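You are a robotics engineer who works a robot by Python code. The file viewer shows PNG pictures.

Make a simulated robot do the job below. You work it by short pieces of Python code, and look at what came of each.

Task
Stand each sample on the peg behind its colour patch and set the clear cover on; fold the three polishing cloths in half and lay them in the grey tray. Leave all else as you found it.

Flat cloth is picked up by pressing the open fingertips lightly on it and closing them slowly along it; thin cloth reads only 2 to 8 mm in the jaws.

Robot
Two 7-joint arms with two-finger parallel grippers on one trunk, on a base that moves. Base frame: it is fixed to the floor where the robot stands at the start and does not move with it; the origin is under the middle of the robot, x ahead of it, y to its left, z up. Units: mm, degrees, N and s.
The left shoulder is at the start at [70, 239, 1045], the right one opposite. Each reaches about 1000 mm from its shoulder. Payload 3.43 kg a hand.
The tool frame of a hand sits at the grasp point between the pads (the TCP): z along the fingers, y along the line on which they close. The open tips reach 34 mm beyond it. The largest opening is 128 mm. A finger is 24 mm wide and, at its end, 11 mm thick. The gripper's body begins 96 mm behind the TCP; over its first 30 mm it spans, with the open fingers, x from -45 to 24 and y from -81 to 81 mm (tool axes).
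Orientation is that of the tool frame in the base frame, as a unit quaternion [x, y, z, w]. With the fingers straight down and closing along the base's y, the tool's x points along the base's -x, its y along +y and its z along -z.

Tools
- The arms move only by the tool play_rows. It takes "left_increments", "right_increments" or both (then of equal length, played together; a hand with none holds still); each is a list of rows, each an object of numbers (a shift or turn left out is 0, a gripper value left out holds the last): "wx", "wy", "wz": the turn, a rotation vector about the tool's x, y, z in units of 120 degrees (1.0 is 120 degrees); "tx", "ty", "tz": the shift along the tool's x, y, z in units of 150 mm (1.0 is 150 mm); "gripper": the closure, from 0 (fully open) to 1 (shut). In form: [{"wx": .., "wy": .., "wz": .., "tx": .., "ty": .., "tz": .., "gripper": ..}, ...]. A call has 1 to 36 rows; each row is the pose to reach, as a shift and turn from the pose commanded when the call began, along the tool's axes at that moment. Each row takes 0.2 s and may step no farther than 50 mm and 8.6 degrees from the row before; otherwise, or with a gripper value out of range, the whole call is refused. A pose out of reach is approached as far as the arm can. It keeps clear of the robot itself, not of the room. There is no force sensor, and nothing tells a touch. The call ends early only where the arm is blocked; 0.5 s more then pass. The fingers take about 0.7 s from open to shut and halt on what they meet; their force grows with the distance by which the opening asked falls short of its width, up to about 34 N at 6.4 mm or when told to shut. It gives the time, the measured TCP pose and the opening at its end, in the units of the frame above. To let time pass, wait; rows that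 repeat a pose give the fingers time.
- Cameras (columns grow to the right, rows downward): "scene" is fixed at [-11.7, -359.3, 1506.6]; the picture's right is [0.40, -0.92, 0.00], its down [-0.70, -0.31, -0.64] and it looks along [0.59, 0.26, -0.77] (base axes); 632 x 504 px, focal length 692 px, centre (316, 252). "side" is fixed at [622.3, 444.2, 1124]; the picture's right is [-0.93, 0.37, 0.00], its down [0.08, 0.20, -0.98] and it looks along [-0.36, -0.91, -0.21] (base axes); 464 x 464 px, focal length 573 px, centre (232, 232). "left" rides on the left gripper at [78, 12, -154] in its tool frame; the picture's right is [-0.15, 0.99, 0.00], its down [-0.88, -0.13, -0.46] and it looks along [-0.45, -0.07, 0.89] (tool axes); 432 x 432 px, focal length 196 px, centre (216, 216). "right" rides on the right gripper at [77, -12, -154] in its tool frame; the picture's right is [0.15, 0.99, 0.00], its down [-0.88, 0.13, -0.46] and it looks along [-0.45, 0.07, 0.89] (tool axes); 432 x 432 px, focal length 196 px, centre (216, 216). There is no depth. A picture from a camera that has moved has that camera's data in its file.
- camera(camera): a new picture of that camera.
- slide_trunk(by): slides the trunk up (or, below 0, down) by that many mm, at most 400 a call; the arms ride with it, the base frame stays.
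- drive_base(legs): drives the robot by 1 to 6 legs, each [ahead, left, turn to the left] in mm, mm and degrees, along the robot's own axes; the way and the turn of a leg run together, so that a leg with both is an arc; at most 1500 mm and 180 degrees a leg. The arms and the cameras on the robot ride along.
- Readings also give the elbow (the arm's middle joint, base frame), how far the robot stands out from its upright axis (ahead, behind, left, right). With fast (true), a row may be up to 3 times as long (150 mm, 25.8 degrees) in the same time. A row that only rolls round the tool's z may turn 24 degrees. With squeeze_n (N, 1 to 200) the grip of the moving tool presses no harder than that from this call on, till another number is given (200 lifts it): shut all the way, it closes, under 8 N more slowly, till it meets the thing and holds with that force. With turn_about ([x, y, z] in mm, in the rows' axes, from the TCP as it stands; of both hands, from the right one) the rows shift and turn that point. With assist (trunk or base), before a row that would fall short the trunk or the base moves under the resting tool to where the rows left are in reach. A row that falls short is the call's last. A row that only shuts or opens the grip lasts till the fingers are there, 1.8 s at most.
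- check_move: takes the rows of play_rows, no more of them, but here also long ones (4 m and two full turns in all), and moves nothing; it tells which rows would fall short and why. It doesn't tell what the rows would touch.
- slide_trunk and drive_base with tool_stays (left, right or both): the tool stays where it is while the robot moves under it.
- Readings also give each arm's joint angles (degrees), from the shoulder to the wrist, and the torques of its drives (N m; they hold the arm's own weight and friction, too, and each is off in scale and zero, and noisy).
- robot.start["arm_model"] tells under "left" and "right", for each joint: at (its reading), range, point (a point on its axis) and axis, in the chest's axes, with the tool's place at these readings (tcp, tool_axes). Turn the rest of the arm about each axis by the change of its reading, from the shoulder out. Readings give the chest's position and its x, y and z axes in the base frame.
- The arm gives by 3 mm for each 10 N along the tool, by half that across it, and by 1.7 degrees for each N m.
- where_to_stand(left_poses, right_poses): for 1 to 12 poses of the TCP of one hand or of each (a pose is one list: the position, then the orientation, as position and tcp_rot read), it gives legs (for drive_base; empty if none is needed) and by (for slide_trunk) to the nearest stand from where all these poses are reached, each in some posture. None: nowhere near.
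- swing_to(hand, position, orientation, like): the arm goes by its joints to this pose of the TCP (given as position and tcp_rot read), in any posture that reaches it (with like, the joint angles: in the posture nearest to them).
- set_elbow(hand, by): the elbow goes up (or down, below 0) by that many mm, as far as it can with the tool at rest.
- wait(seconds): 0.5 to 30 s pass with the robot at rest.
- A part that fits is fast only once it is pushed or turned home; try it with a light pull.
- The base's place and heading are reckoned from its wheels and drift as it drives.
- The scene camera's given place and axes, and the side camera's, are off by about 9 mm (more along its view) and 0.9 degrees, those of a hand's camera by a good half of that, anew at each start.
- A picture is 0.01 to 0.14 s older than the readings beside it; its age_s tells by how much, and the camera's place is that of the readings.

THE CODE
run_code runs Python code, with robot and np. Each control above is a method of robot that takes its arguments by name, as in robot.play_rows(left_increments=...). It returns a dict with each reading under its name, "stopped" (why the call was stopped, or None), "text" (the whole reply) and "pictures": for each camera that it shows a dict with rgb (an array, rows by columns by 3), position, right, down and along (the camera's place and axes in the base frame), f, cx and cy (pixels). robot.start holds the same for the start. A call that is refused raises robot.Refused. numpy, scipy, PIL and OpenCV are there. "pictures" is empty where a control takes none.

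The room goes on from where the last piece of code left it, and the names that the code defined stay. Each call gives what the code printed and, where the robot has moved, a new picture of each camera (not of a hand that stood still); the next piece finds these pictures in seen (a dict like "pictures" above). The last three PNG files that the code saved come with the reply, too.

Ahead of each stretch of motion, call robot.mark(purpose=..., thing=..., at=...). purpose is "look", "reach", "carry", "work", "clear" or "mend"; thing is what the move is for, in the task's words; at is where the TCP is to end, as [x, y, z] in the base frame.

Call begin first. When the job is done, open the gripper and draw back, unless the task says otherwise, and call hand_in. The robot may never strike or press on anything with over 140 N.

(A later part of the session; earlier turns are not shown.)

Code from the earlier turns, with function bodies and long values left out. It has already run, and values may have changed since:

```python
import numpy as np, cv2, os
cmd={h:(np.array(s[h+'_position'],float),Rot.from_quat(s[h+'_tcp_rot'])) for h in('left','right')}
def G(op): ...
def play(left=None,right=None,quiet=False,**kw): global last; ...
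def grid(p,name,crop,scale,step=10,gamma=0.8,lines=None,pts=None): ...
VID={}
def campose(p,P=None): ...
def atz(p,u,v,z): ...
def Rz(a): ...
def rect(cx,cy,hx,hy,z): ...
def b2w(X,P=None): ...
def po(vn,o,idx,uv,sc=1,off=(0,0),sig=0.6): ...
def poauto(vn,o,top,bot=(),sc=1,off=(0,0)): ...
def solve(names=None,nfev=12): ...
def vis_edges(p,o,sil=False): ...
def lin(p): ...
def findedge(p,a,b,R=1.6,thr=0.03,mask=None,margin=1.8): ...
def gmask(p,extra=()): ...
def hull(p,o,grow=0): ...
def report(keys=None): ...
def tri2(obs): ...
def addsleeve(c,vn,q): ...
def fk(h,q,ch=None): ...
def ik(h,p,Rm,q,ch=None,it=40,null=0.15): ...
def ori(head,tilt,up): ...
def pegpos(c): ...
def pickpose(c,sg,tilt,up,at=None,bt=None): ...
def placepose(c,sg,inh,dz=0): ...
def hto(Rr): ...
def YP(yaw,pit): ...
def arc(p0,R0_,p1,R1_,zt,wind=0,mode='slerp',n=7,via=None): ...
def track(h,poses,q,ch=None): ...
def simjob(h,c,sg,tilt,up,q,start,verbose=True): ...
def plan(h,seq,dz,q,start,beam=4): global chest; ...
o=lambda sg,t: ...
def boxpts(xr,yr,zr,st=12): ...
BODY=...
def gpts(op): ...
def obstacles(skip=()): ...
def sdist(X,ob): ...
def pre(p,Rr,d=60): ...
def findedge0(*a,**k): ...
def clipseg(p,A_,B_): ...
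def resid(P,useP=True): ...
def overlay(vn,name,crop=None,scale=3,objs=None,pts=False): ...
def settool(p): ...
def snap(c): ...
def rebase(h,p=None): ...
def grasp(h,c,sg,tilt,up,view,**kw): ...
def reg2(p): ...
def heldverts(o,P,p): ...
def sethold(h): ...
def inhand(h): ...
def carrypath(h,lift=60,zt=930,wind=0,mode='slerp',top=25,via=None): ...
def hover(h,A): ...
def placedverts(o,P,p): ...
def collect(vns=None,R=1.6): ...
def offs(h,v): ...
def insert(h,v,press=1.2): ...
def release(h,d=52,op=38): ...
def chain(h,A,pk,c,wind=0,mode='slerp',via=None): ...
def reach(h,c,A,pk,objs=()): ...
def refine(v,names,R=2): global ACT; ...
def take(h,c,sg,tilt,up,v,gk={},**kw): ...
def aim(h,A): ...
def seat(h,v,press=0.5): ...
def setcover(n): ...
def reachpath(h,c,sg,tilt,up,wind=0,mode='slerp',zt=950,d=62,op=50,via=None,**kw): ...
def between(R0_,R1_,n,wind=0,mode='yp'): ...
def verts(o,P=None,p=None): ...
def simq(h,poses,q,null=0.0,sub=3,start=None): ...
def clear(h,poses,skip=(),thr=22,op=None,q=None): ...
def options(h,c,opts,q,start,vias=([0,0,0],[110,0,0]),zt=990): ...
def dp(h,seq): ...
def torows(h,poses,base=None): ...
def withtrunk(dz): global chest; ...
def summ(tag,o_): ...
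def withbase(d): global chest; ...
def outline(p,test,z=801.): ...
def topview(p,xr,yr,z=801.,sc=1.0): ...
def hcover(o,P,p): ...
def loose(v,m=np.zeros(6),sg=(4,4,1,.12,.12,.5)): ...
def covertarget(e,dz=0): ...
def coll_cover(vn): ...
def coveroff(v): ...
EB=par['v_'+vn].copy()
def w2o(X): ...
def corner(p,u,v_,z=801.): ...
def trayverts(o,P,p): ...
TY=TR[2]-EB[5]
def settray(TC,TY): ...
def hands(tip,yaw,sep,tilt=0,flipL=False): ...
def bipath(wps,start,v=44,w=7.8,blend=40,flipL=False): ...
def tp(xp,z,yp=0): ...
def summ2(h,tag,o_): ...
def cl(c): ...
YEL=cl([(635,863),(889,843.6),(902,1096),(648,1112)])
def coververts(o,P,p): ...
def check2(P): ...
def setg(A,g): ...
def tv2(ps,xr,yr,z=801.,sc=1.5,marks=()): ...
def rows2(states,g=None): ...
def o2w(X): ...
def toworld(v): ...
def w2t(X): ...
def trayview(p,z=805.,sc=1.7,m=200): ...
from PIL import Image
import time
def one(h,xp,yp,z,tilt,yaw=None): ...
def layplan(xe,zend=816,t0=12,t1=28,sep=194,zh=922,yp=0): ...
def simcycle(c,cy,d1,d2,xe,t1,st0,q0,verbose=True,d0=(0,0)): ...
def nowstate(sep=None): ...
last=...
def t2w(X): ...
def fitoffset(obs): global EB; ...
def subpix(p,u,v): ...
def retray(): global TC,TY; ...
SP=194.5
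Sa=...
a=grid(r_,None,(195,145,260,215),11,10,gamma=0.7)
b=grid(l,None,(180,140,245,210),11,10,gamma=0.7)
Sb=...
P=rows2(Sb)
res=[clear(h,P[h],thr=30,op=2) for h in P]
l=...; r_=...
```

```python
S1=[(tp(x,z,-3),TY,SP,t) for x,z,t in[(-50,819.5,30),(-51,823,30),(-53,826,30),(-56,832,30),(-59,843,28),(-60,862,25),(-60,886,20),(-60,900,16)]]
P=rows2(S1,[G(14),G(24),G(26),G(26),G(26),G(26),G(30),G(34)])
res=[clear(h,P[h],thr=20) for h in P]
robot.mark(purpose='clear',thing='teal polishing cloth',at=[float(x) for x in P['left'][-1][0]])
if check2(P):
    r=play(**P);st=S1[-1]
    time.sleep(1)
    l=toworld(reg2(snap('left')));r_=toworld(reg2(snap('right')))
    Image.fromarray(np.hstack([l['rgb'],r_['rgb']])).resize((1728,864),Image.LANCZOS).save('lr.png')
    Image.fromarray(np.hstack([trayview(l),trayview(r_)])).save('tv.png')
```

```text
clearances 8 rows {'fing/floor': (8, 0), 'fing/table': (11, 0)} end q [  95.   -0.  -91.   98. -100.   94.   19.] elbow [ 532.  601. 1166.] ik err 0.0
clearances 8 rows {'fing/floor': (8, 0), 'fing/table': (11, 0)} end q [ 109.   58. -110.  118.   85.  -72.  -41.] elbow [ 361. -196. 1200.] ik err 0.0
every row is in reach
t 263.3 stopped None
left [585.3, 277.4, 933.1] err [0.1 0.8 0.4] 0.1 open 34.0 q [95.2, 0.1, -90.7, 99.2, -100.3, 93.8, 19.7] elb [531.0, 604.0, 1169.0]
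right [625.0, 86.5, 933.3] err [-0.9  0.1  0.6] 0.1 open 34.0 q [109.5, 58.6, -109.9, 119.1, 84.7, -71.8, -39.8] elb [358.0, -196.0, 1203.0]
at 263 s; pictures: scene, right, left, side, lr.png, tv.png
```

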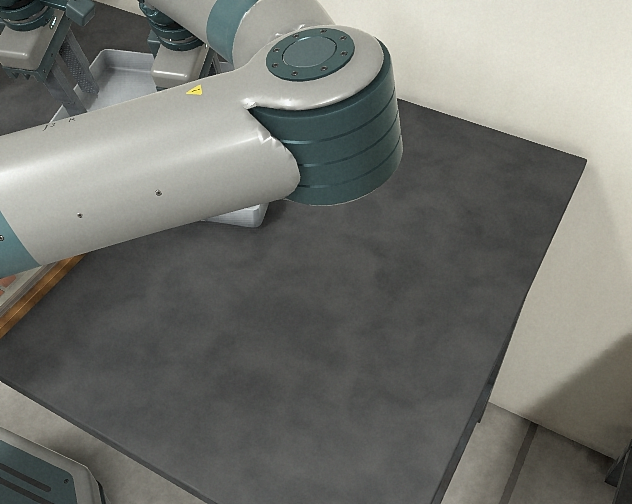

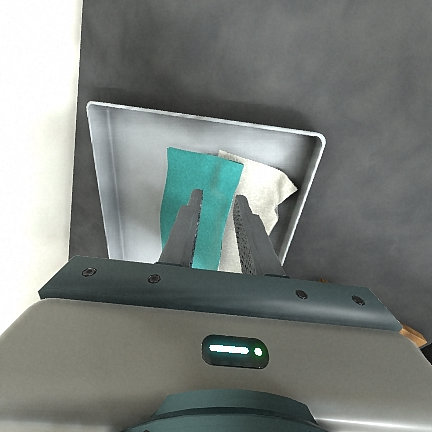

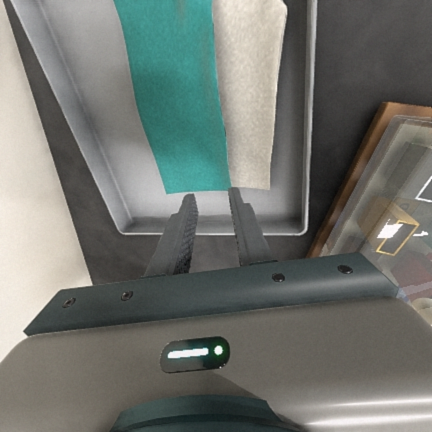

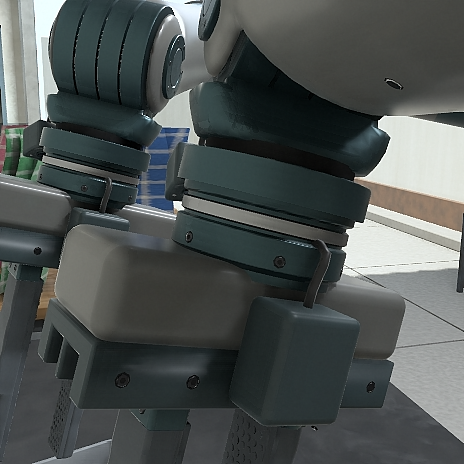

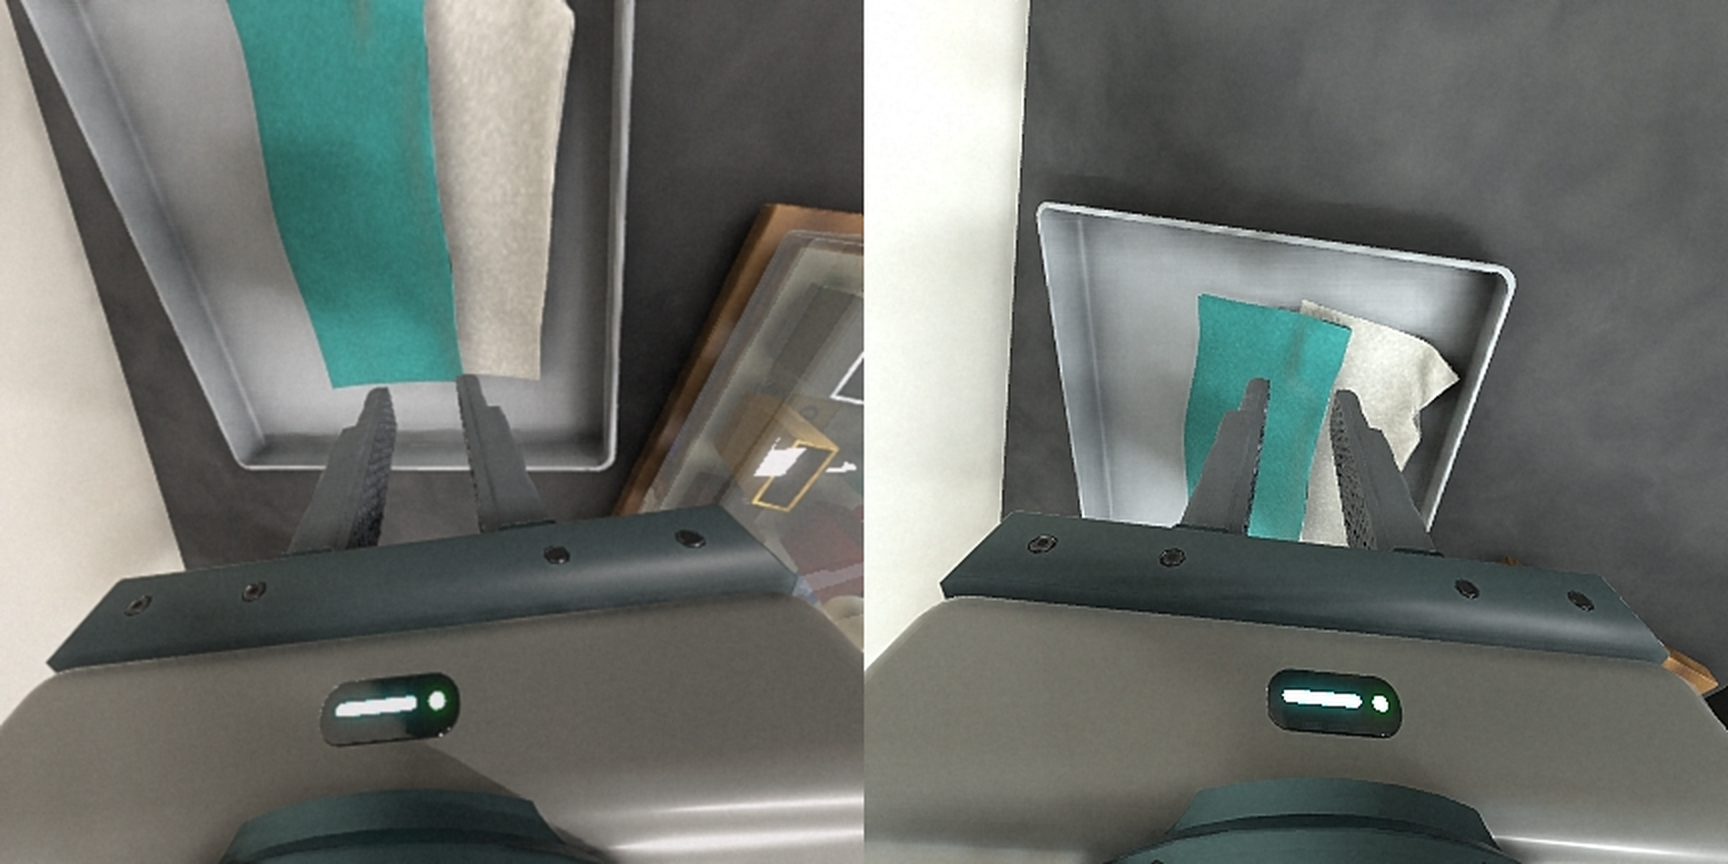

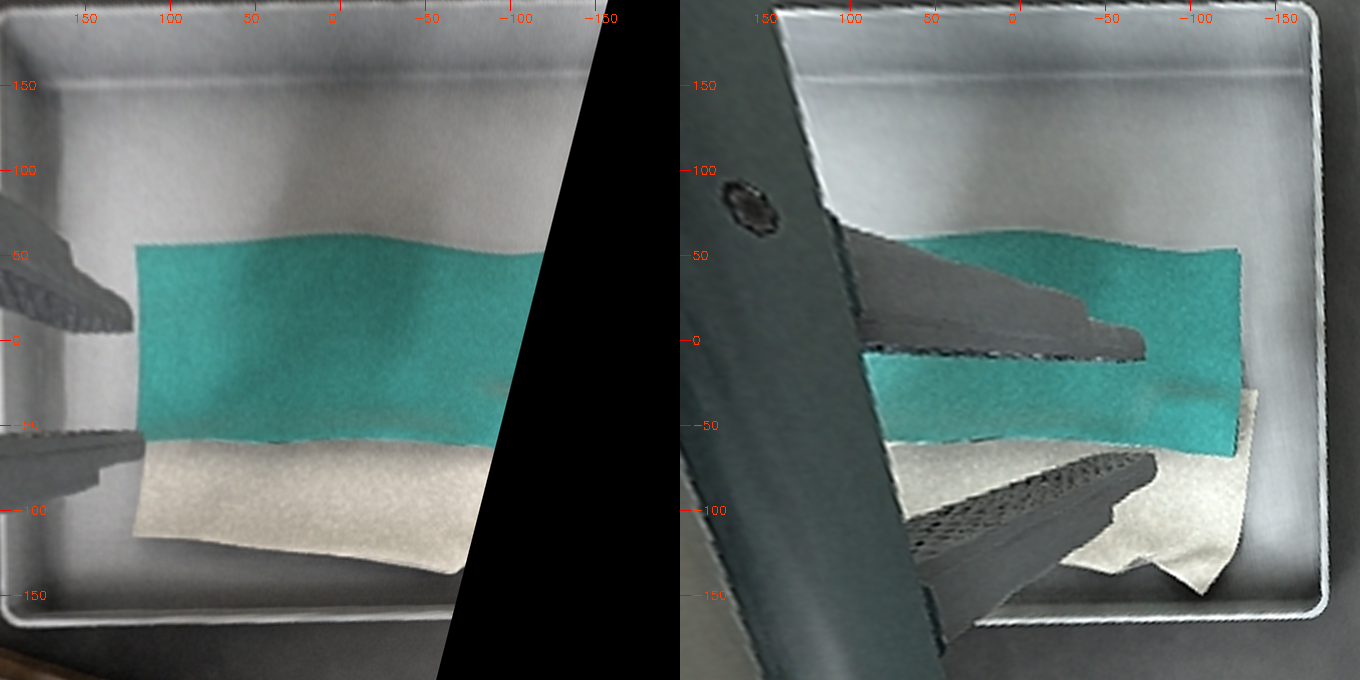

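```python
ids=[n for n in VID if n[0]=='L'][-10:];print([(n,VID[n]['tp'].round().tolist()) for n in ids])
p=[VID[n] for n in ids if abs(VID[n]['tp'][1]-1087)<2][0];print(p['id'],campose(p)[0])
grid(p,'z.png',(270,200,432,290),9,10)
print('corner',atz(p,352.5,230,800))
YE=w2o([YEL[0][0],YEL[0][1]+2,0]);YEy=YEL[1]-EB[5]
q0={h:np.array(last[h+'_joint angles']) for h in('left','right')}
print(last['robot x, y, heading'],YE)
for d1,d2 in[((35,420),(35,-30)),((15,400),(35,-50))]:
    print(d1,d2);e=simcycle(YE,YEy,d1,d2,-4,30,st,q0)
```

```text
[('L78', [538.0, 265.0, 930.0]), ('L81', [538.0, 265.0, 930.0]), ('L83', [547.0, 716.0, 930.0]), ('L86', [476.0, 1087.0, 863.0]), ('L88', [477.0, 1090.0, 836.0]), ('L90', [724.0, 774.0, 999.0]), ('L92', [754.0, 313.0, 998.0]), ('L95', [662.0, 294.0, 913.0]), ('L97', [588.0, 278.0, 847.0]), ('L99', [585.0, 277.0, 933.0])]
L86 [ 448.81254443 1010.95554611 1021.9449294 ]
corner [ 316.86968829 1196.43953507  800.        ]
[36.8, 385.4, 1.1] [774.22193536 993.31902312   0.        ]
(35, 420) (35, -30)
   left approach 14 err 0 margin 22 j 6 [ 85.  36. -91.  76. -93.  85. -55.] [ 500. 1278. 1097.]
   right approach 14 err 0 margin 20 j 2 [  92.   -3. -107.   58.  101.  -77.  -26.] [ 574.  627. 1138.]
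   left lift 5 err 0 margin 17 j 6 [ 97.  35. -87.  75. -86.  98. -55.] [ 501. 1273. 1178.]
   right lift 5 err 0 margin 20 j 2 [ 104.   -3. -101.   56.  108.  -89.  -28.] [ 563.  628. 1228.]
   left carry 9 err 0 margin 17 j 6 [ 99.   2. -89.  63. -94.  92. -19.] [ 563. 1040. 1201.]
   right carry 9 err 0 margin 23 j 2 [ 106.   31. -102.   72.   98.  -80.  -61.] [ 523.  381. 1229.]
   left lay 17 err 0 margin 23 j 6 [  90.    2. -103.  108. -120.   92.   29.] [ 569.  591. 1124.]
clearances 17 rows {'fing/floor': (1, 16), 'fing/table': (4, 16)} end q [  90.    2. -103.  108. -120.   92.   29.] elbow [ 569.  591. 1124.] ik err 0.0
   right lay 17 err 0 margin 19 j 4 [  95.   57. -111.  125.   54.  -61.  -21.] [ 416. -218. 1141.]
clearances 17 rows {'body/wall': (-3, 2), 'fing/floor': (1, 16), 'fing/table': (4, 16), 'fing/wall': (30, 2)} end q [  95.   57. -111.  125.   54.  -61.  -21.] elbow [ 416. -218. 1141.] ik err 0.0
(15, 400) (35, -50)
   left approach 14 err 0 margin 22 j 6 [ 85.  35. -90.  70. -93.  85. -60.] [ 484. 1251. 1098.]
   right approach 14 err 0 margin 15 j 2 [  91.   -8. -106.   46.  102.  -79.  -32.] [ 547.  646. 1128.]
   left lift 5 err 0 margin 17 j 6 [ 97.  34. -87.  68. -87.  98. -60.] [ 485. 1247. 1179.]
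   right lift 5 err 0 margin 15 j 2 [ 103.   -8. -101.   44.  108.  -90.  -34.] [ 537.  650. 1217.]
   left carry 9 err 0 margin 17 j 6 [ 99.   5. -89.  66. -94.  92. -19.] [ 543. 1040. 1201.]
   right carry 9 err 0 margin 18 j 2 [ 106.   29. -103.   72.   98.  -80.  -59.] [ 508.  373. 1230.]
   left lay 17 err 0 margin 22 j 6 [  90.    5. -103.  110. -121.   93.   29.] [ 569.  591. 1121.]
clearances 17 rows {'fing/floor': (1, 16), 'fing/table': (4, 16)} end q [  90.    5. -103.  110. -121.   93.   29.] elbow [ 569.  591. 1121.] ik err 0.0
   right lay 17 err 0 margin 19 j 4 [  95.   54. -111.  125.   53.  -62.  -18.] [ 432. -225. 1143.]
clearances 17 rows {'body/wall': (-3, 2), 'fing/floor': (1, 16), 'fing/table': (4, 16), 'fing/wall': (30, 2)} end q [  95.   54. -111.  125.   53.  -62.  -18.] elbow [ 432. -225. 1143.] ik err 0.0
at 263 s; pictures: z.png
```

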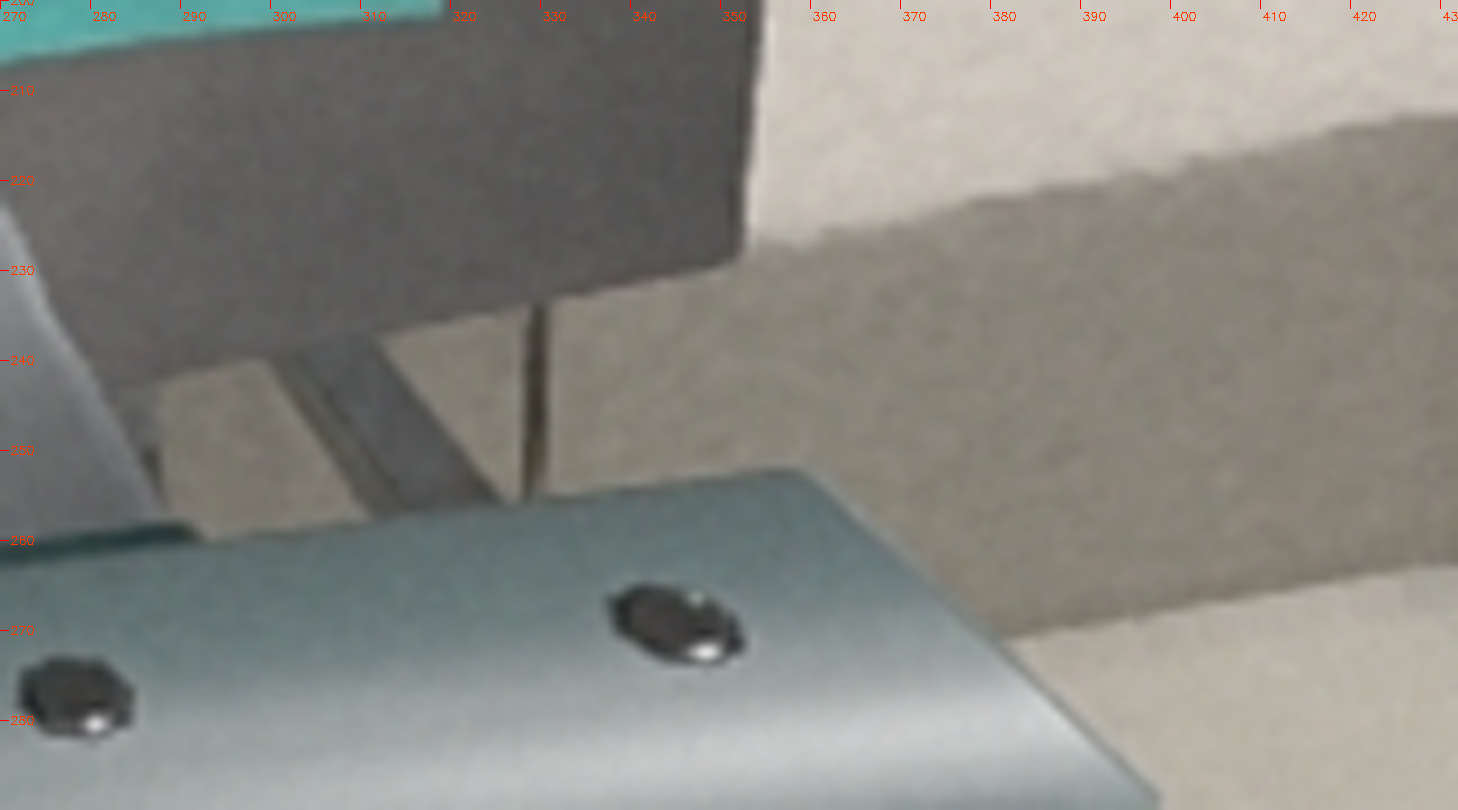

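```python
D1=np.array([35,415,0.]);O=obstacles();okk=True
for h in('left','right'):
    p_,R_=cmd[h];best={}
    for f in np.linspace(0,1,20):
        X=np.r_[gpts(34),BODY]@R_.as_matrix().T+p_+f*D1
        for n in('cover','knob','rimL','wall'): best[n]=min(best.get(n,1e9),round(sdist(X,O[n])))
    print(h,best);okk&=min(best.values())>30
hd=last['robot x, y, heading'][2];leg=Rz(hd).T@D1
H=hands(YE*[1,1,0]+[0,0,799],YEy,196,0)
robot.mark(purpose='reach',thing='yellow polishing cloth',at=[float(x) for x in H['left'][0]])
if okk:
    r=robot.drive_base(legs=[[float(leg[0]),float(leg[1]),0]]);last=r;print(r['stopped'],r['robot x, y, heading'],r['stands out'])
    l=reg2(rebase('left'));r_=reg2(rebase('right'));sc=reg2(snap('scene'))
    st=nowstate();print(st)
    Image.fromarray(tv2([l],(560,1020),(760,1180),sc=2.0,z=800.5)).save('tv.png')
    grid(sc,'sc.png',(0,30,330,260),4,20)
```

```text
left {'cover': 113, 'knob': 127, 'rimL': 53, 'wall': 277}
right {'cover': 142, 'knob': 176, 'rimL': 53, 'wall': 219}
None [77.7, 801.1, 1.5] [620.0, 300.0, 300.0, 670.0]
(array([656.83854921, 600.44752772, 900.21523019]), np.float64(12.411332969957838), np.float64(194.88008488036812), np.float64(16.058713113053276))
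at 266 s; pictures: scene, right, left, side, tv.png, sc.png
```

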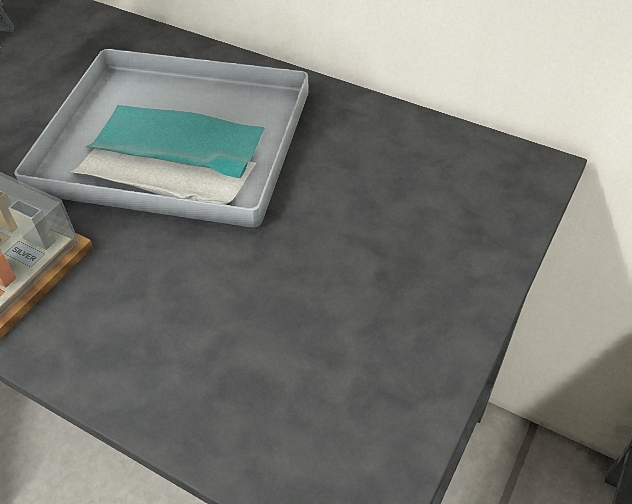

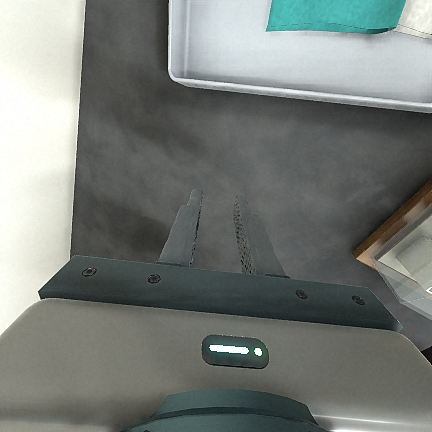

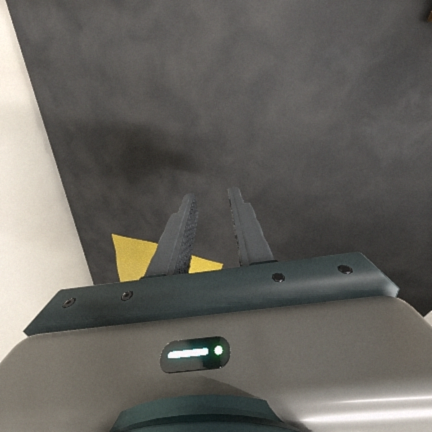

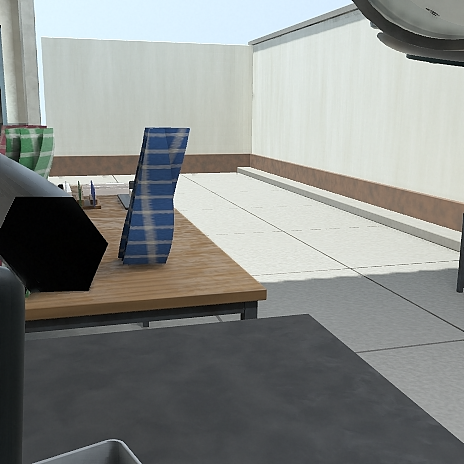

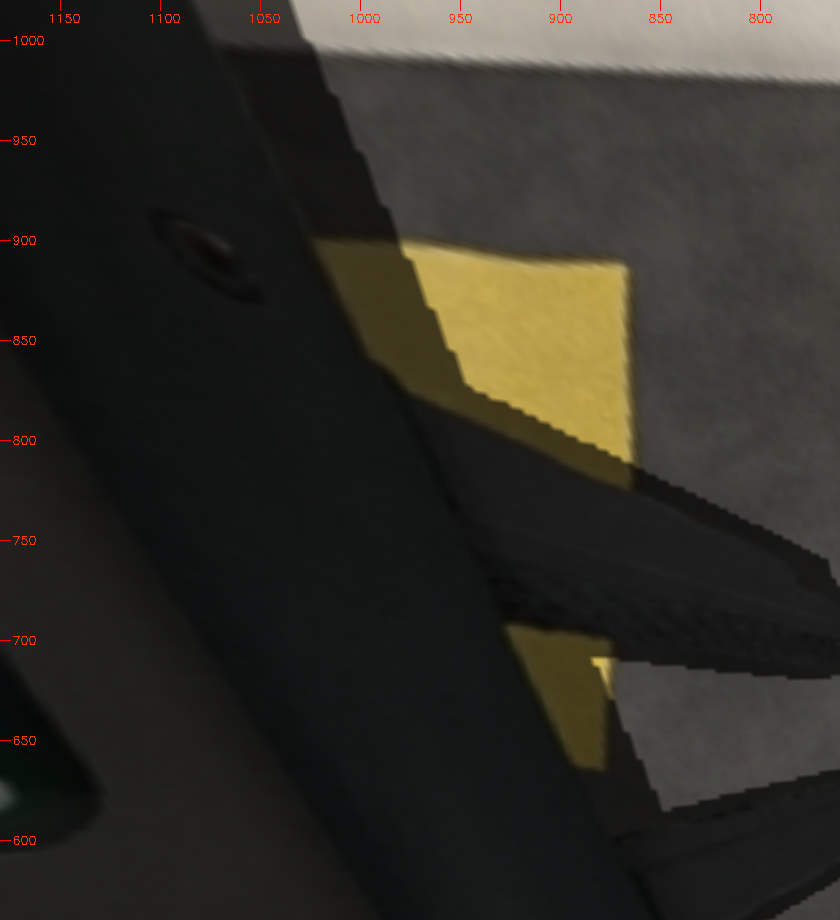

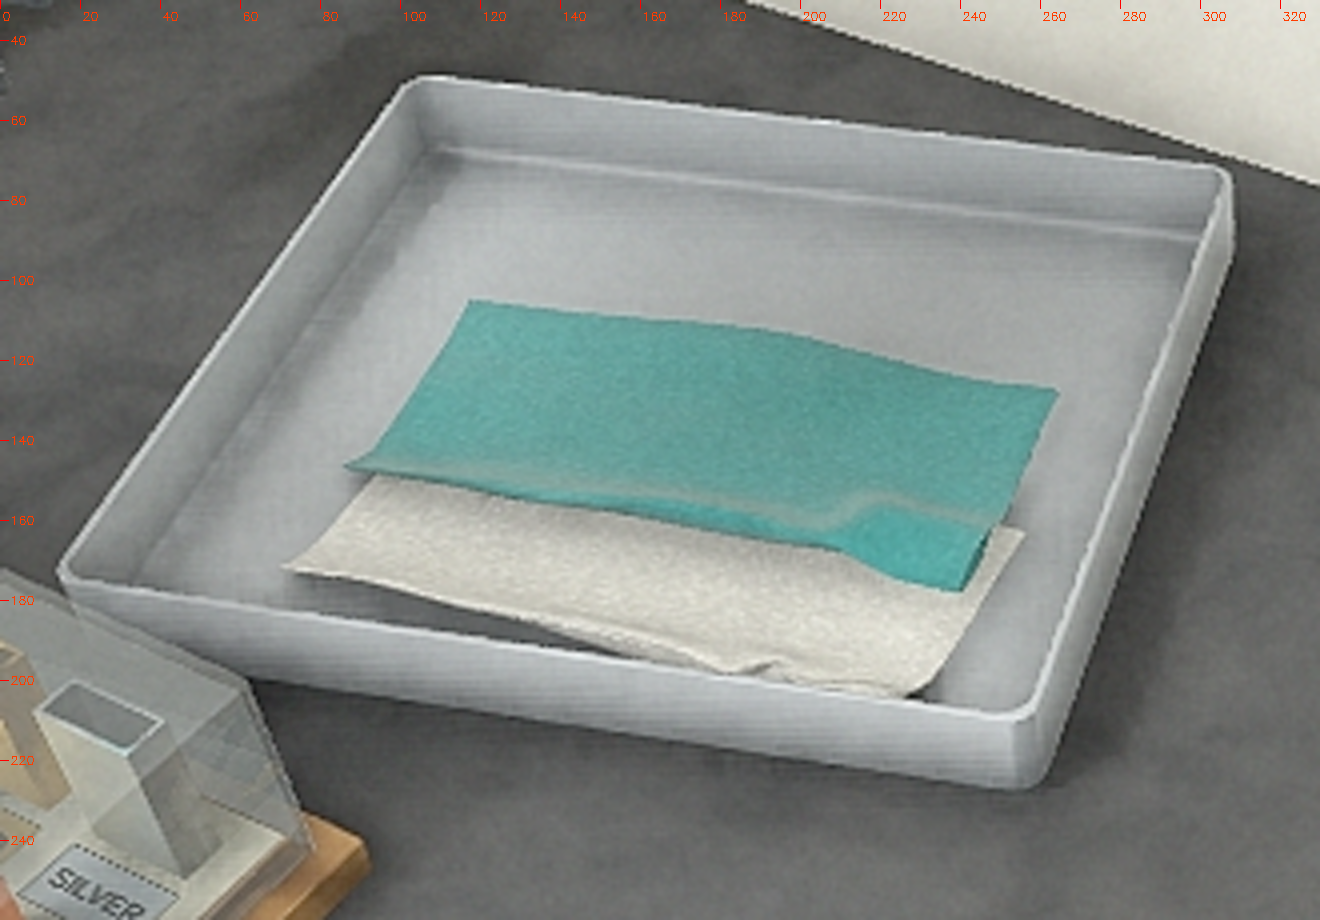

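```python
c=np.array([768.5,997,0.]);cy=-2.6
P,S=bipath([(c+[-8,-25,880],cy+1,196,0),(c+[0,0,828],cy,196,0)],st,blend=50)
P=rows2(S,list(np.linspace(G(36),G(48),len(S))))
res=[clear(h,P[h],thr=60) for h in P]
if check2(P) and all(v[0]>25 for d in res for k,v in d.items()):
    r=play(**P);st=S[-1]
    l=reg2(snap('left'));r_=reg2(snap('right'))
    Image.fromarray(tv2([l,r_],(590,960),(810,1190),sc=2.0,z=800.5,marks=[cmd['left'][0],cmd['right'][0]])).save('tv.png')
```

```text
clearances 12 rows {'fing/table': (28, 11)} end q [ 88.  38. -91.  80. -91.  87. -52.] elbow [ 495. 1287. 1114.] ik err 0.0
clearances 12 rows {'fing/table': (28, 11)} end q [  95.   -2. -105.   60.  102.  -79.  -25.] elbow [ 581.  620. 1156.] ik err 0.0
every row is in reach
t 270.4 stopped None
left [773.9, 1094.8, 862.5] err [ 1.  -0.1  0.5] 0.3 open 48.2 q [87.5, 38.5, -89.8, 80.9, -92.0, 88.0, -51.5] elb [493.0, 1290.0, 1113.0]
right [764.2, 898.9, 862.3] err [ 0.1 -0.2  0.3] 0.3 open 48.0 q [95.3, -1.7, -105.4, 61.8, 102.0, -79.0, -24.2] elb [580.0, 617.0, 1160.0]
at 270 s; pictures: scene, right, left, side, tv.png
```

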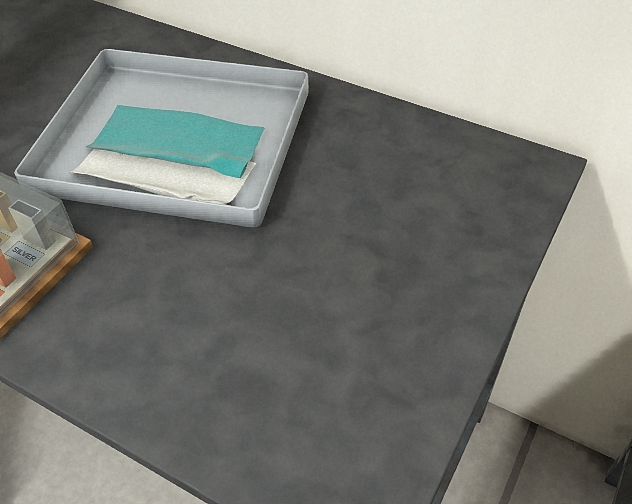

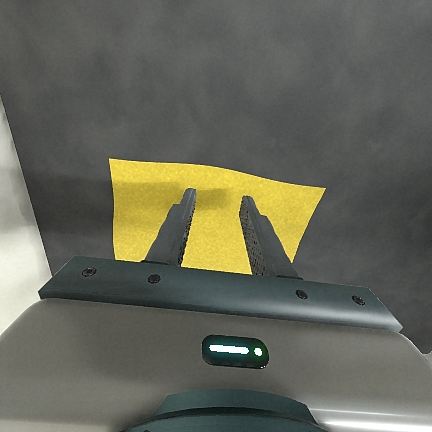

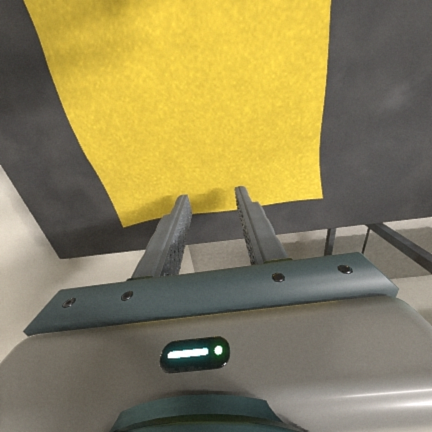

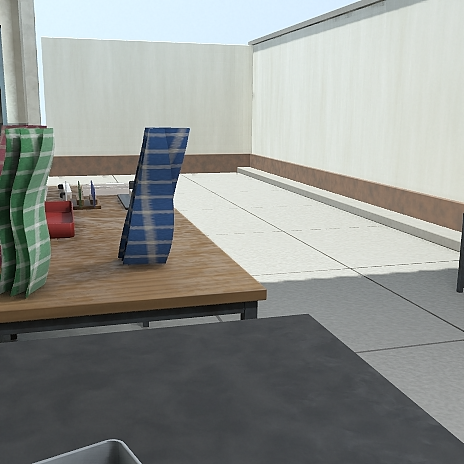

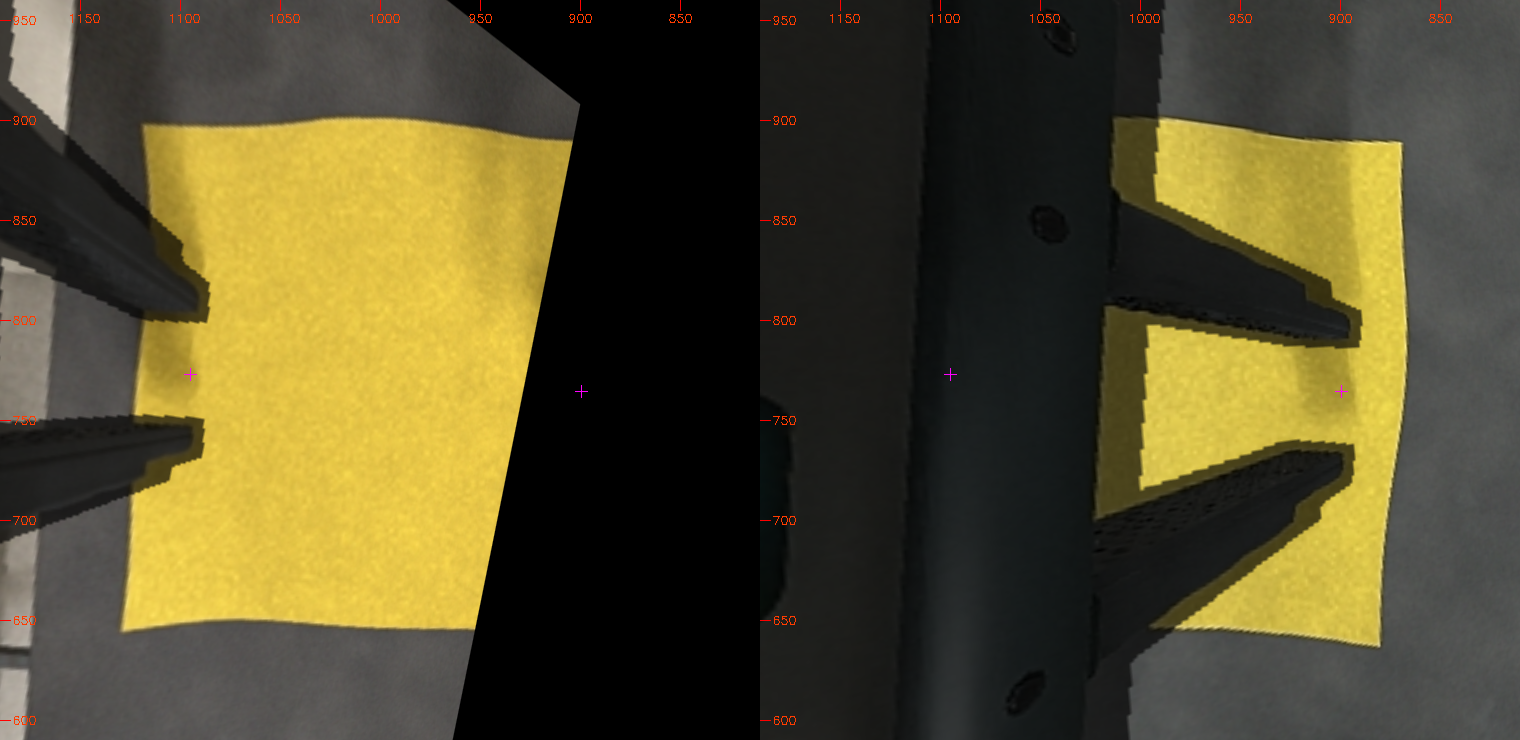

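```python
CY=np.array([768.5,995.5,0.]);cy=-2.4
S=[(CY+[0,0,z],cy,196,0) for z in (820,810,804,801,799,799)]
P=rows2(S,G(48))
H=hands(*S[-1]);robot.mark(purpose='reach',thing='yellow polishing cloth',at=[float(x) for x in H['left'][0]])
t0_={h:np.array(last[h+'_joint torques']) for h in P}
r=play(**P);st=S[-1]
dz={h:r[h+'_position'][2]-cmd[h][0][2] for h in P}
for h in P: print(h,np.array(r[h+'_joint torques'])-t0_[h],dz[h])
if all(1.7<v<4.5 for v in dz.values()):
    robot.mark(purpose='work',thing='yellow polishing cloth: pinch up the fold',at=[float(x) for x in cmd['left'][0]])
    gs=[G(o) for o in (41,34,27,20,13,6,0)]
    r=play(**rows2([st]*len(gs),gs))
l=reg2(snap('left'));r_=reg2(snap('right'))
Image.fromarray(tv2([l,r_],(590,960),(810,1190),sc=2.0,z=800.5,marks=[cmd['left'][0],cmd['right'][0]])).save('tv.png')
```

```text
t 271.7 stopped None
left [773.2, 1093.6, 835.9] err [0.6 0.2 2.9] 0.4 open 48.0 q [85.3, 38.2, -90.3, 80.6, -93.4, 85.8, -51.5] elb [493.0, 1289.0, 1100.0]
right [763.8, 897.3, 835.3] err [-0.6 -0.3  2.3] 0.4 open 48.0 q [92.9, -1.8, -105.9, 61.4, 100.2, -77.5, -24.2] elb [581.0, 617.0, 1142.0]
left [-1.94  0.45 -1.82  0.64  0.35  0.15 -0.06] 2.8999999999999773
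right [-2.4  -0.28 -1.06 -0.64 -0.27  0.03 -0.05] 2.2999999999999545
t 276.1 stopped None
left [773.9, 1092.9, 835.7] err [ 1.3 -0.5  2.7] 0.2 open 2.0 q [85.2, 37.9, -90.3, 80.0, -93.3, 86.0, -51.6] elb [494.0, 1287.0, 1099.0]
right [764.0, 897.8, 835.3] err [-0.4  0.2  2.3] 0.3 open 2.0 q [92.8, -1.6, -105.6, 61.6, 99.8, -77.3, -24.1] elb [581.0, 616.0, 1141.0]
at 276 s; pictures: scene, right, left, side, tv.png
```

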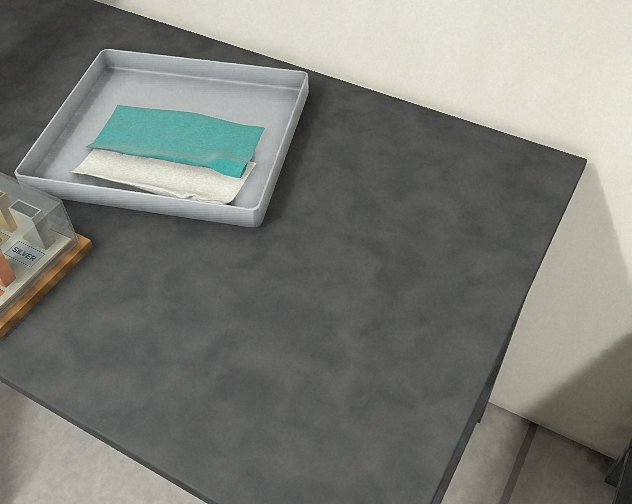

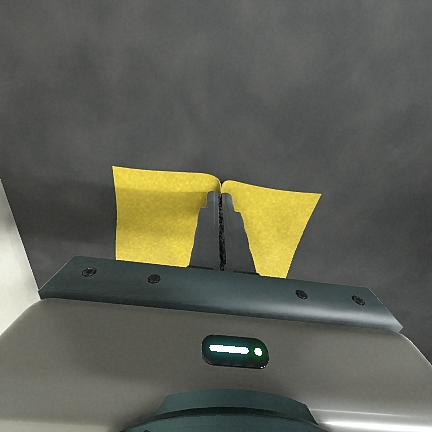

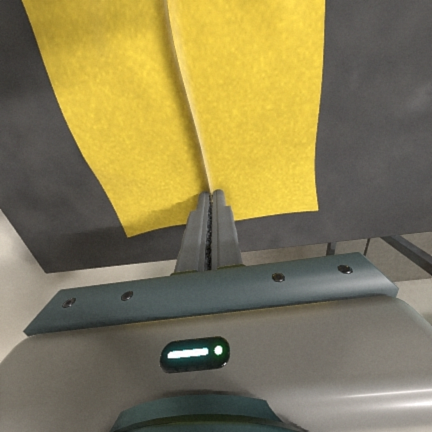

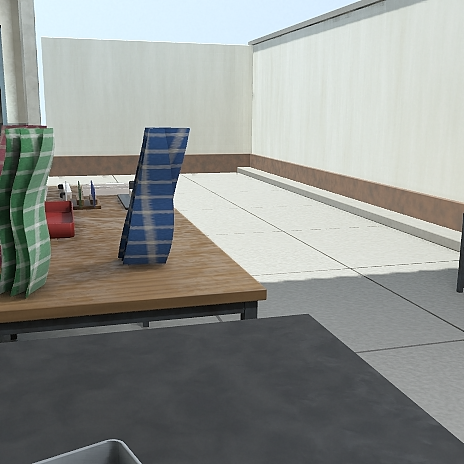

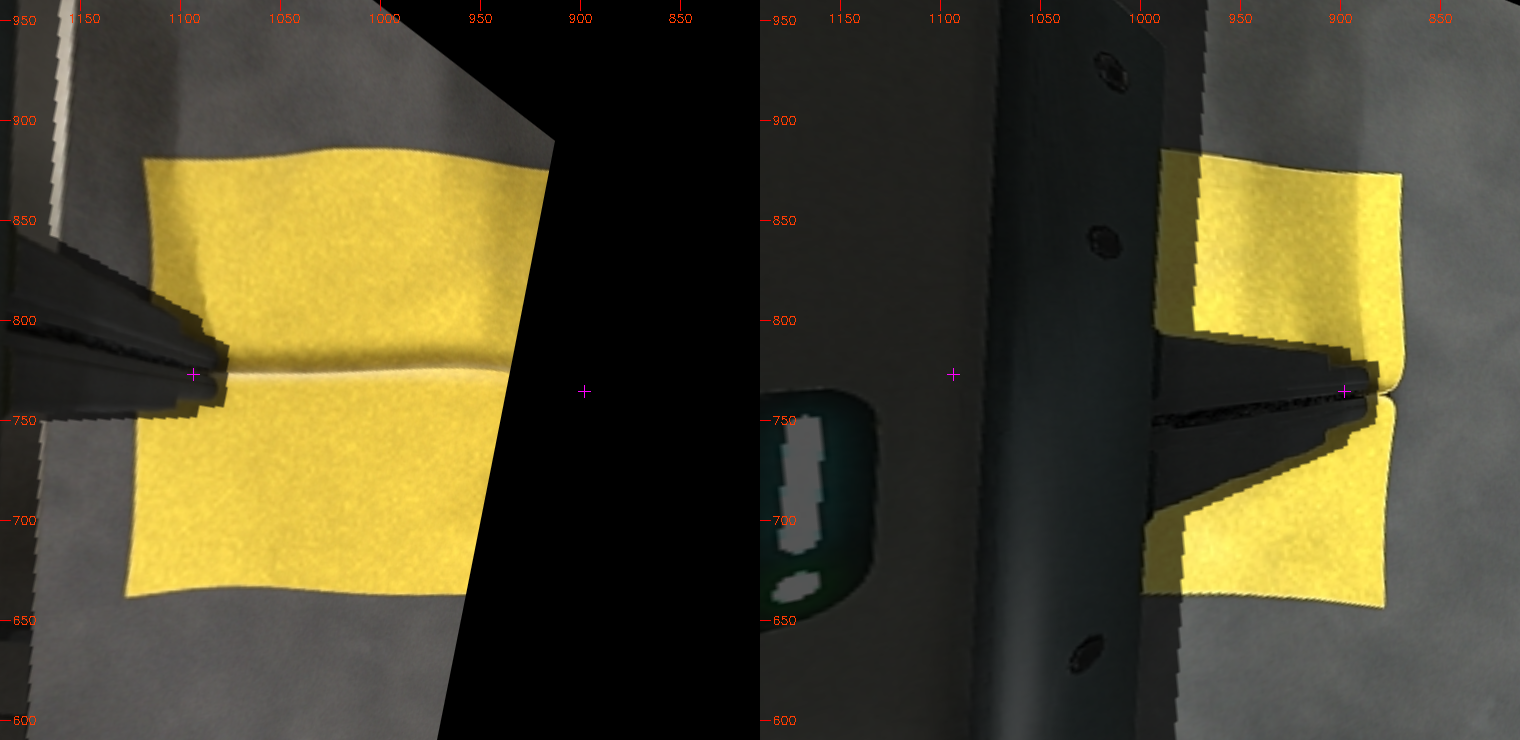

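```python
DD=np.array([-6,-441,0.])
carry=(tp(132,965,-3)-DD,TY,195,20)
Sa=[(CY+[0,0,z],cy,196-min(1,(z-799)/60),0) for z in (806,822,844,868,892,914)]
_,Sb=bipath([(CY+[3,-22,948],cy+1,195,1.5),carry],Sa[-1],v=36,blend=40)
S=Sa+[((Sa[-1][0]+Sb[1][0])/2,cy+.3,195,.5)]+Sb[1:]
P=rows2(S)
print([np.linalg.norm(a[0]-b[0]).round() for a,b in zip(S[1:],S[:-1])])
res=[clear(h,P[h],thr=70) for h in P]
H=hands(tp(-4,820,-3),TY,195,30);robot.mark(purpose='carry',thing='yellow polishing cloth, folded, to the grey tray',at=[float(x) for x in H['left'][0]])
if check2(P) and all(v[0]>30 for d in res for k,v in d.items() if k[1]!='table'):
    r=play(**P);st=S[-1]
    l=reg2(snap('left'));r_=reg2(snap('right'))
    Image.fromarray(np.hstack([l['rgb'],r_['rgb']])).resize((1728,864),Image.LANCZOS).save('lr.png')
```

```text
[np.float64(16.0), np.float64(22.0), np.float64(24.0), np.float64(24.0), np.float64(22.0), np.float64(22.0), np.float64(22.0), np.float64(30.0), np.float64(32.0), np.float64(32.0), np.float64(32.0), np.float64(32.0), np.float64(32.0), np.float64(32.0), np.float64(32.0), np.float64(32.0), np.float64(16.0)]
clearances 18 rows {'fing/table': (6, 0)} end q [  99.    4.  -90.   78. -101.   91.   -6.] elbow [ 568. 1052. 1196.] ik err 0.0
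clearances 18 rows {'fing/table': (6, 0)} end q [ 107.   41. -103.   90.   90.  -72.  -51.] elbow [ 494.  316. 1223.] ik err 0.0
every row is in reach
t 281.0 stopped None
left [777.6, 757.4, 997.0] err [ 0.9 -0.1  0.1] 0.1 open 2.0 q [99.5, 4.9, -89.7, 79.7, -100.9, 90.8, -5.1] elb [567.0, 1055.0, 1201.0]
right [816.9, 566.0, 996.6] err [-0.6 -0.8 -0.3] 0.2 open 2.0 q [107.8, 41.1, -103.9, 91.7, 90.2, -71.9, -49.5] elb [491.0, 312.0, 1228.0]
at 281 s; pictures: scene, right, left, side, lr.png
```

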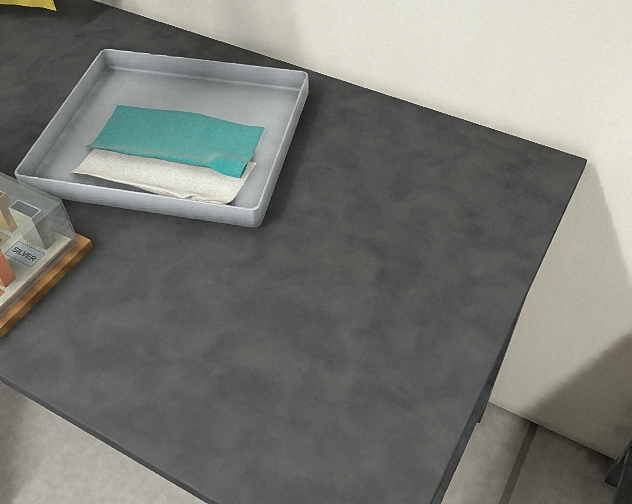

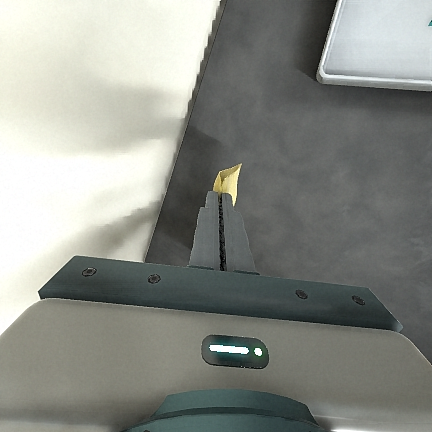

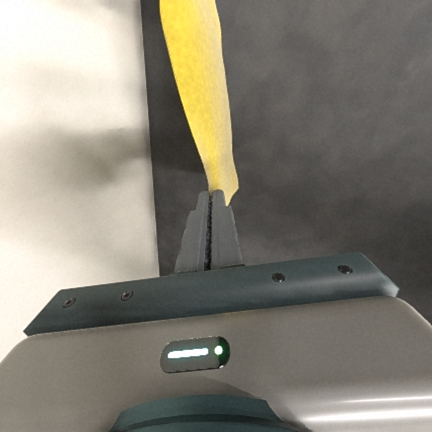

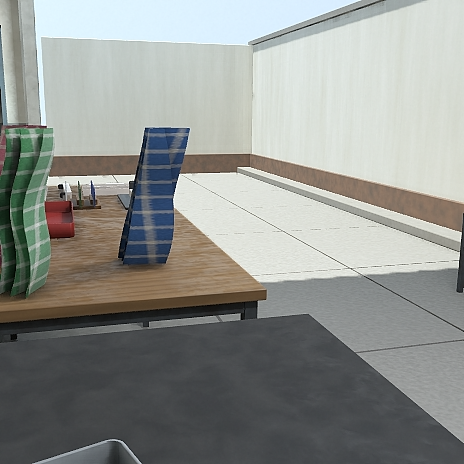

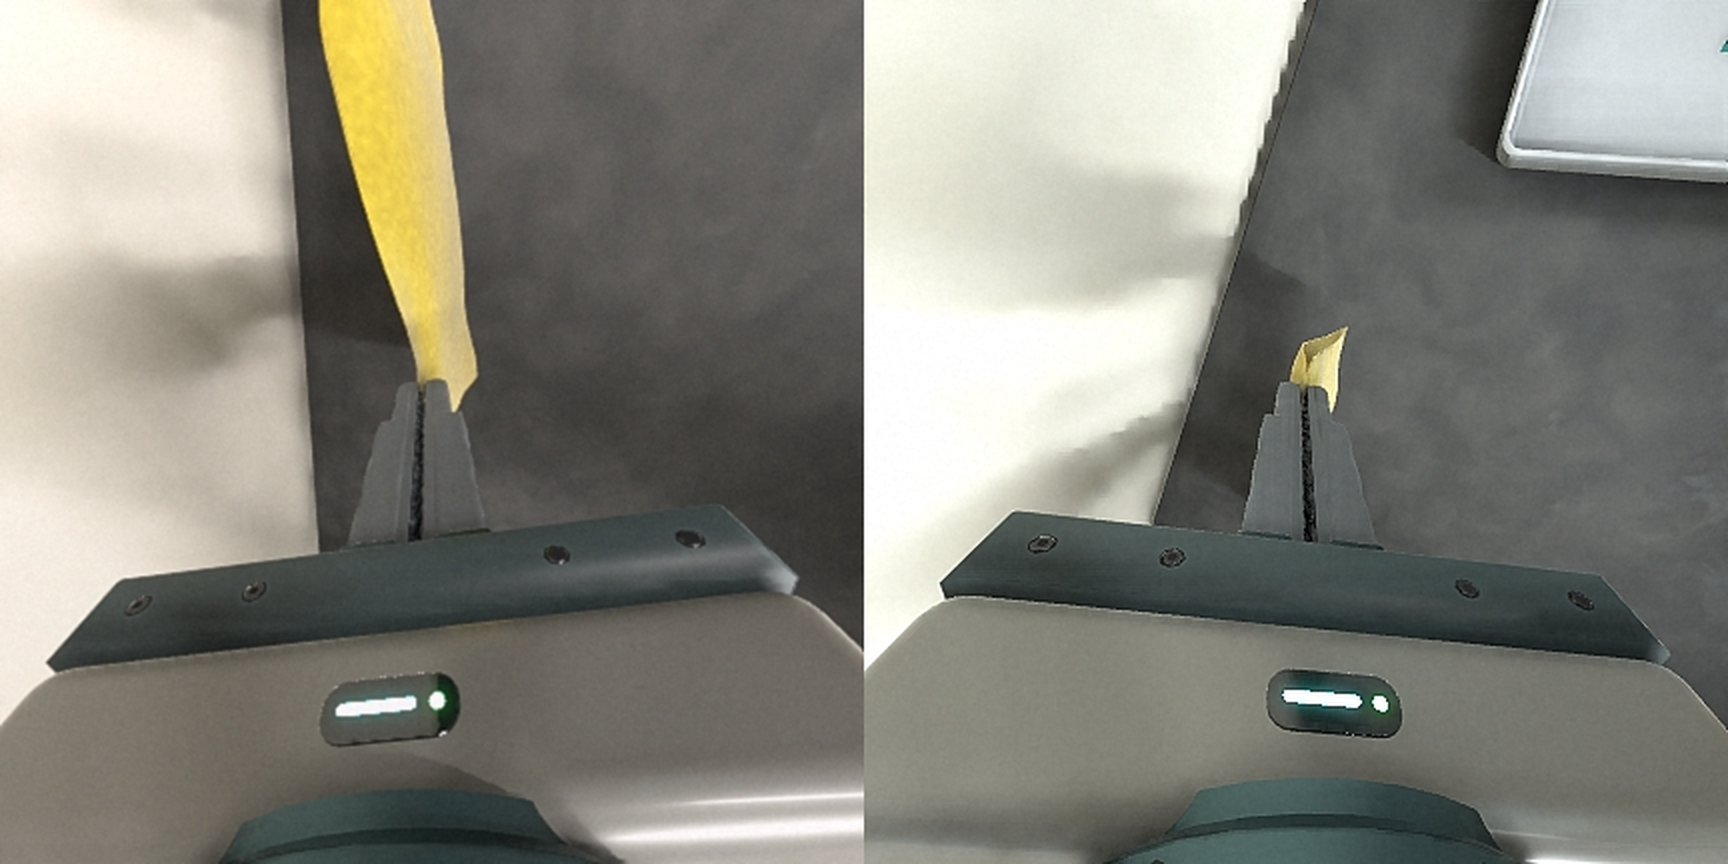

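```python
print('far edge',[atz(r_,u,v,800)[:2].round() for u,v in((226,0),(186,130),(146,260))],'tray FL',atz(r_,317.5,77,839).round(), tp(158,839,179).round())
O=obstacles();okk=True
for h in('left','right'):
    p_,R_=cmd[h];best={}
    for f in np.linspace(0,1,20):
        X=np.r_[gpts(2),BODY]@R_.as_matrix().T+p_+f*DD
        for n in('cover','knob','rimL','wall'): best[n]=min(best.get(n,1e9),round(sdist(X,O[n])))
    print(h,best);okk&=min(best.values())>30
hd=last['robot x, y, heading'][2];leg=Rz(hd).T@DD;print(leg)
if okk:
    r=robot.drive_base(legs=[[float(leg[0]),float(leg[1]),0]]);last=r;print(r['stopped'],r['robot x, y, heading'],r['stands out'])
    l=reg2(rebase('left'));r_=reg2(rebase('right'));sc=reg2(snap('scene'))
    print(nowstate())
    Image.fromarray(np.hstack([l['rgb'],r_['rgb']])).resize((1728,864),Image.LANCZOS).save('lr.png')
```

```text
far edge [array([956., 365.]), array([968., 545.]), array([990., 908.])] tray FL [796. 417. 839.] [790. 407. 839.]
left {'cover': 259, 'knob': 307, 'rimL': 121, 'wall': 104}
right {'cover': 293, 'knob': 347, 'rimL': 124, 'wall': 46}
[ -16.7727995  -440.72176392    0.        ]
None [74.7, 349.6, 2.0] [760.0, 300.0, 310.0, 580.0]
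(array([805.36377663, 228.55720852, 965.2411916 ]), np.float64(12.741553191627457), np.float64(195.77906157411977), np.float64(19.775961109225335))
at 284 s; pictures: scene, right, left, side, lr.png
```

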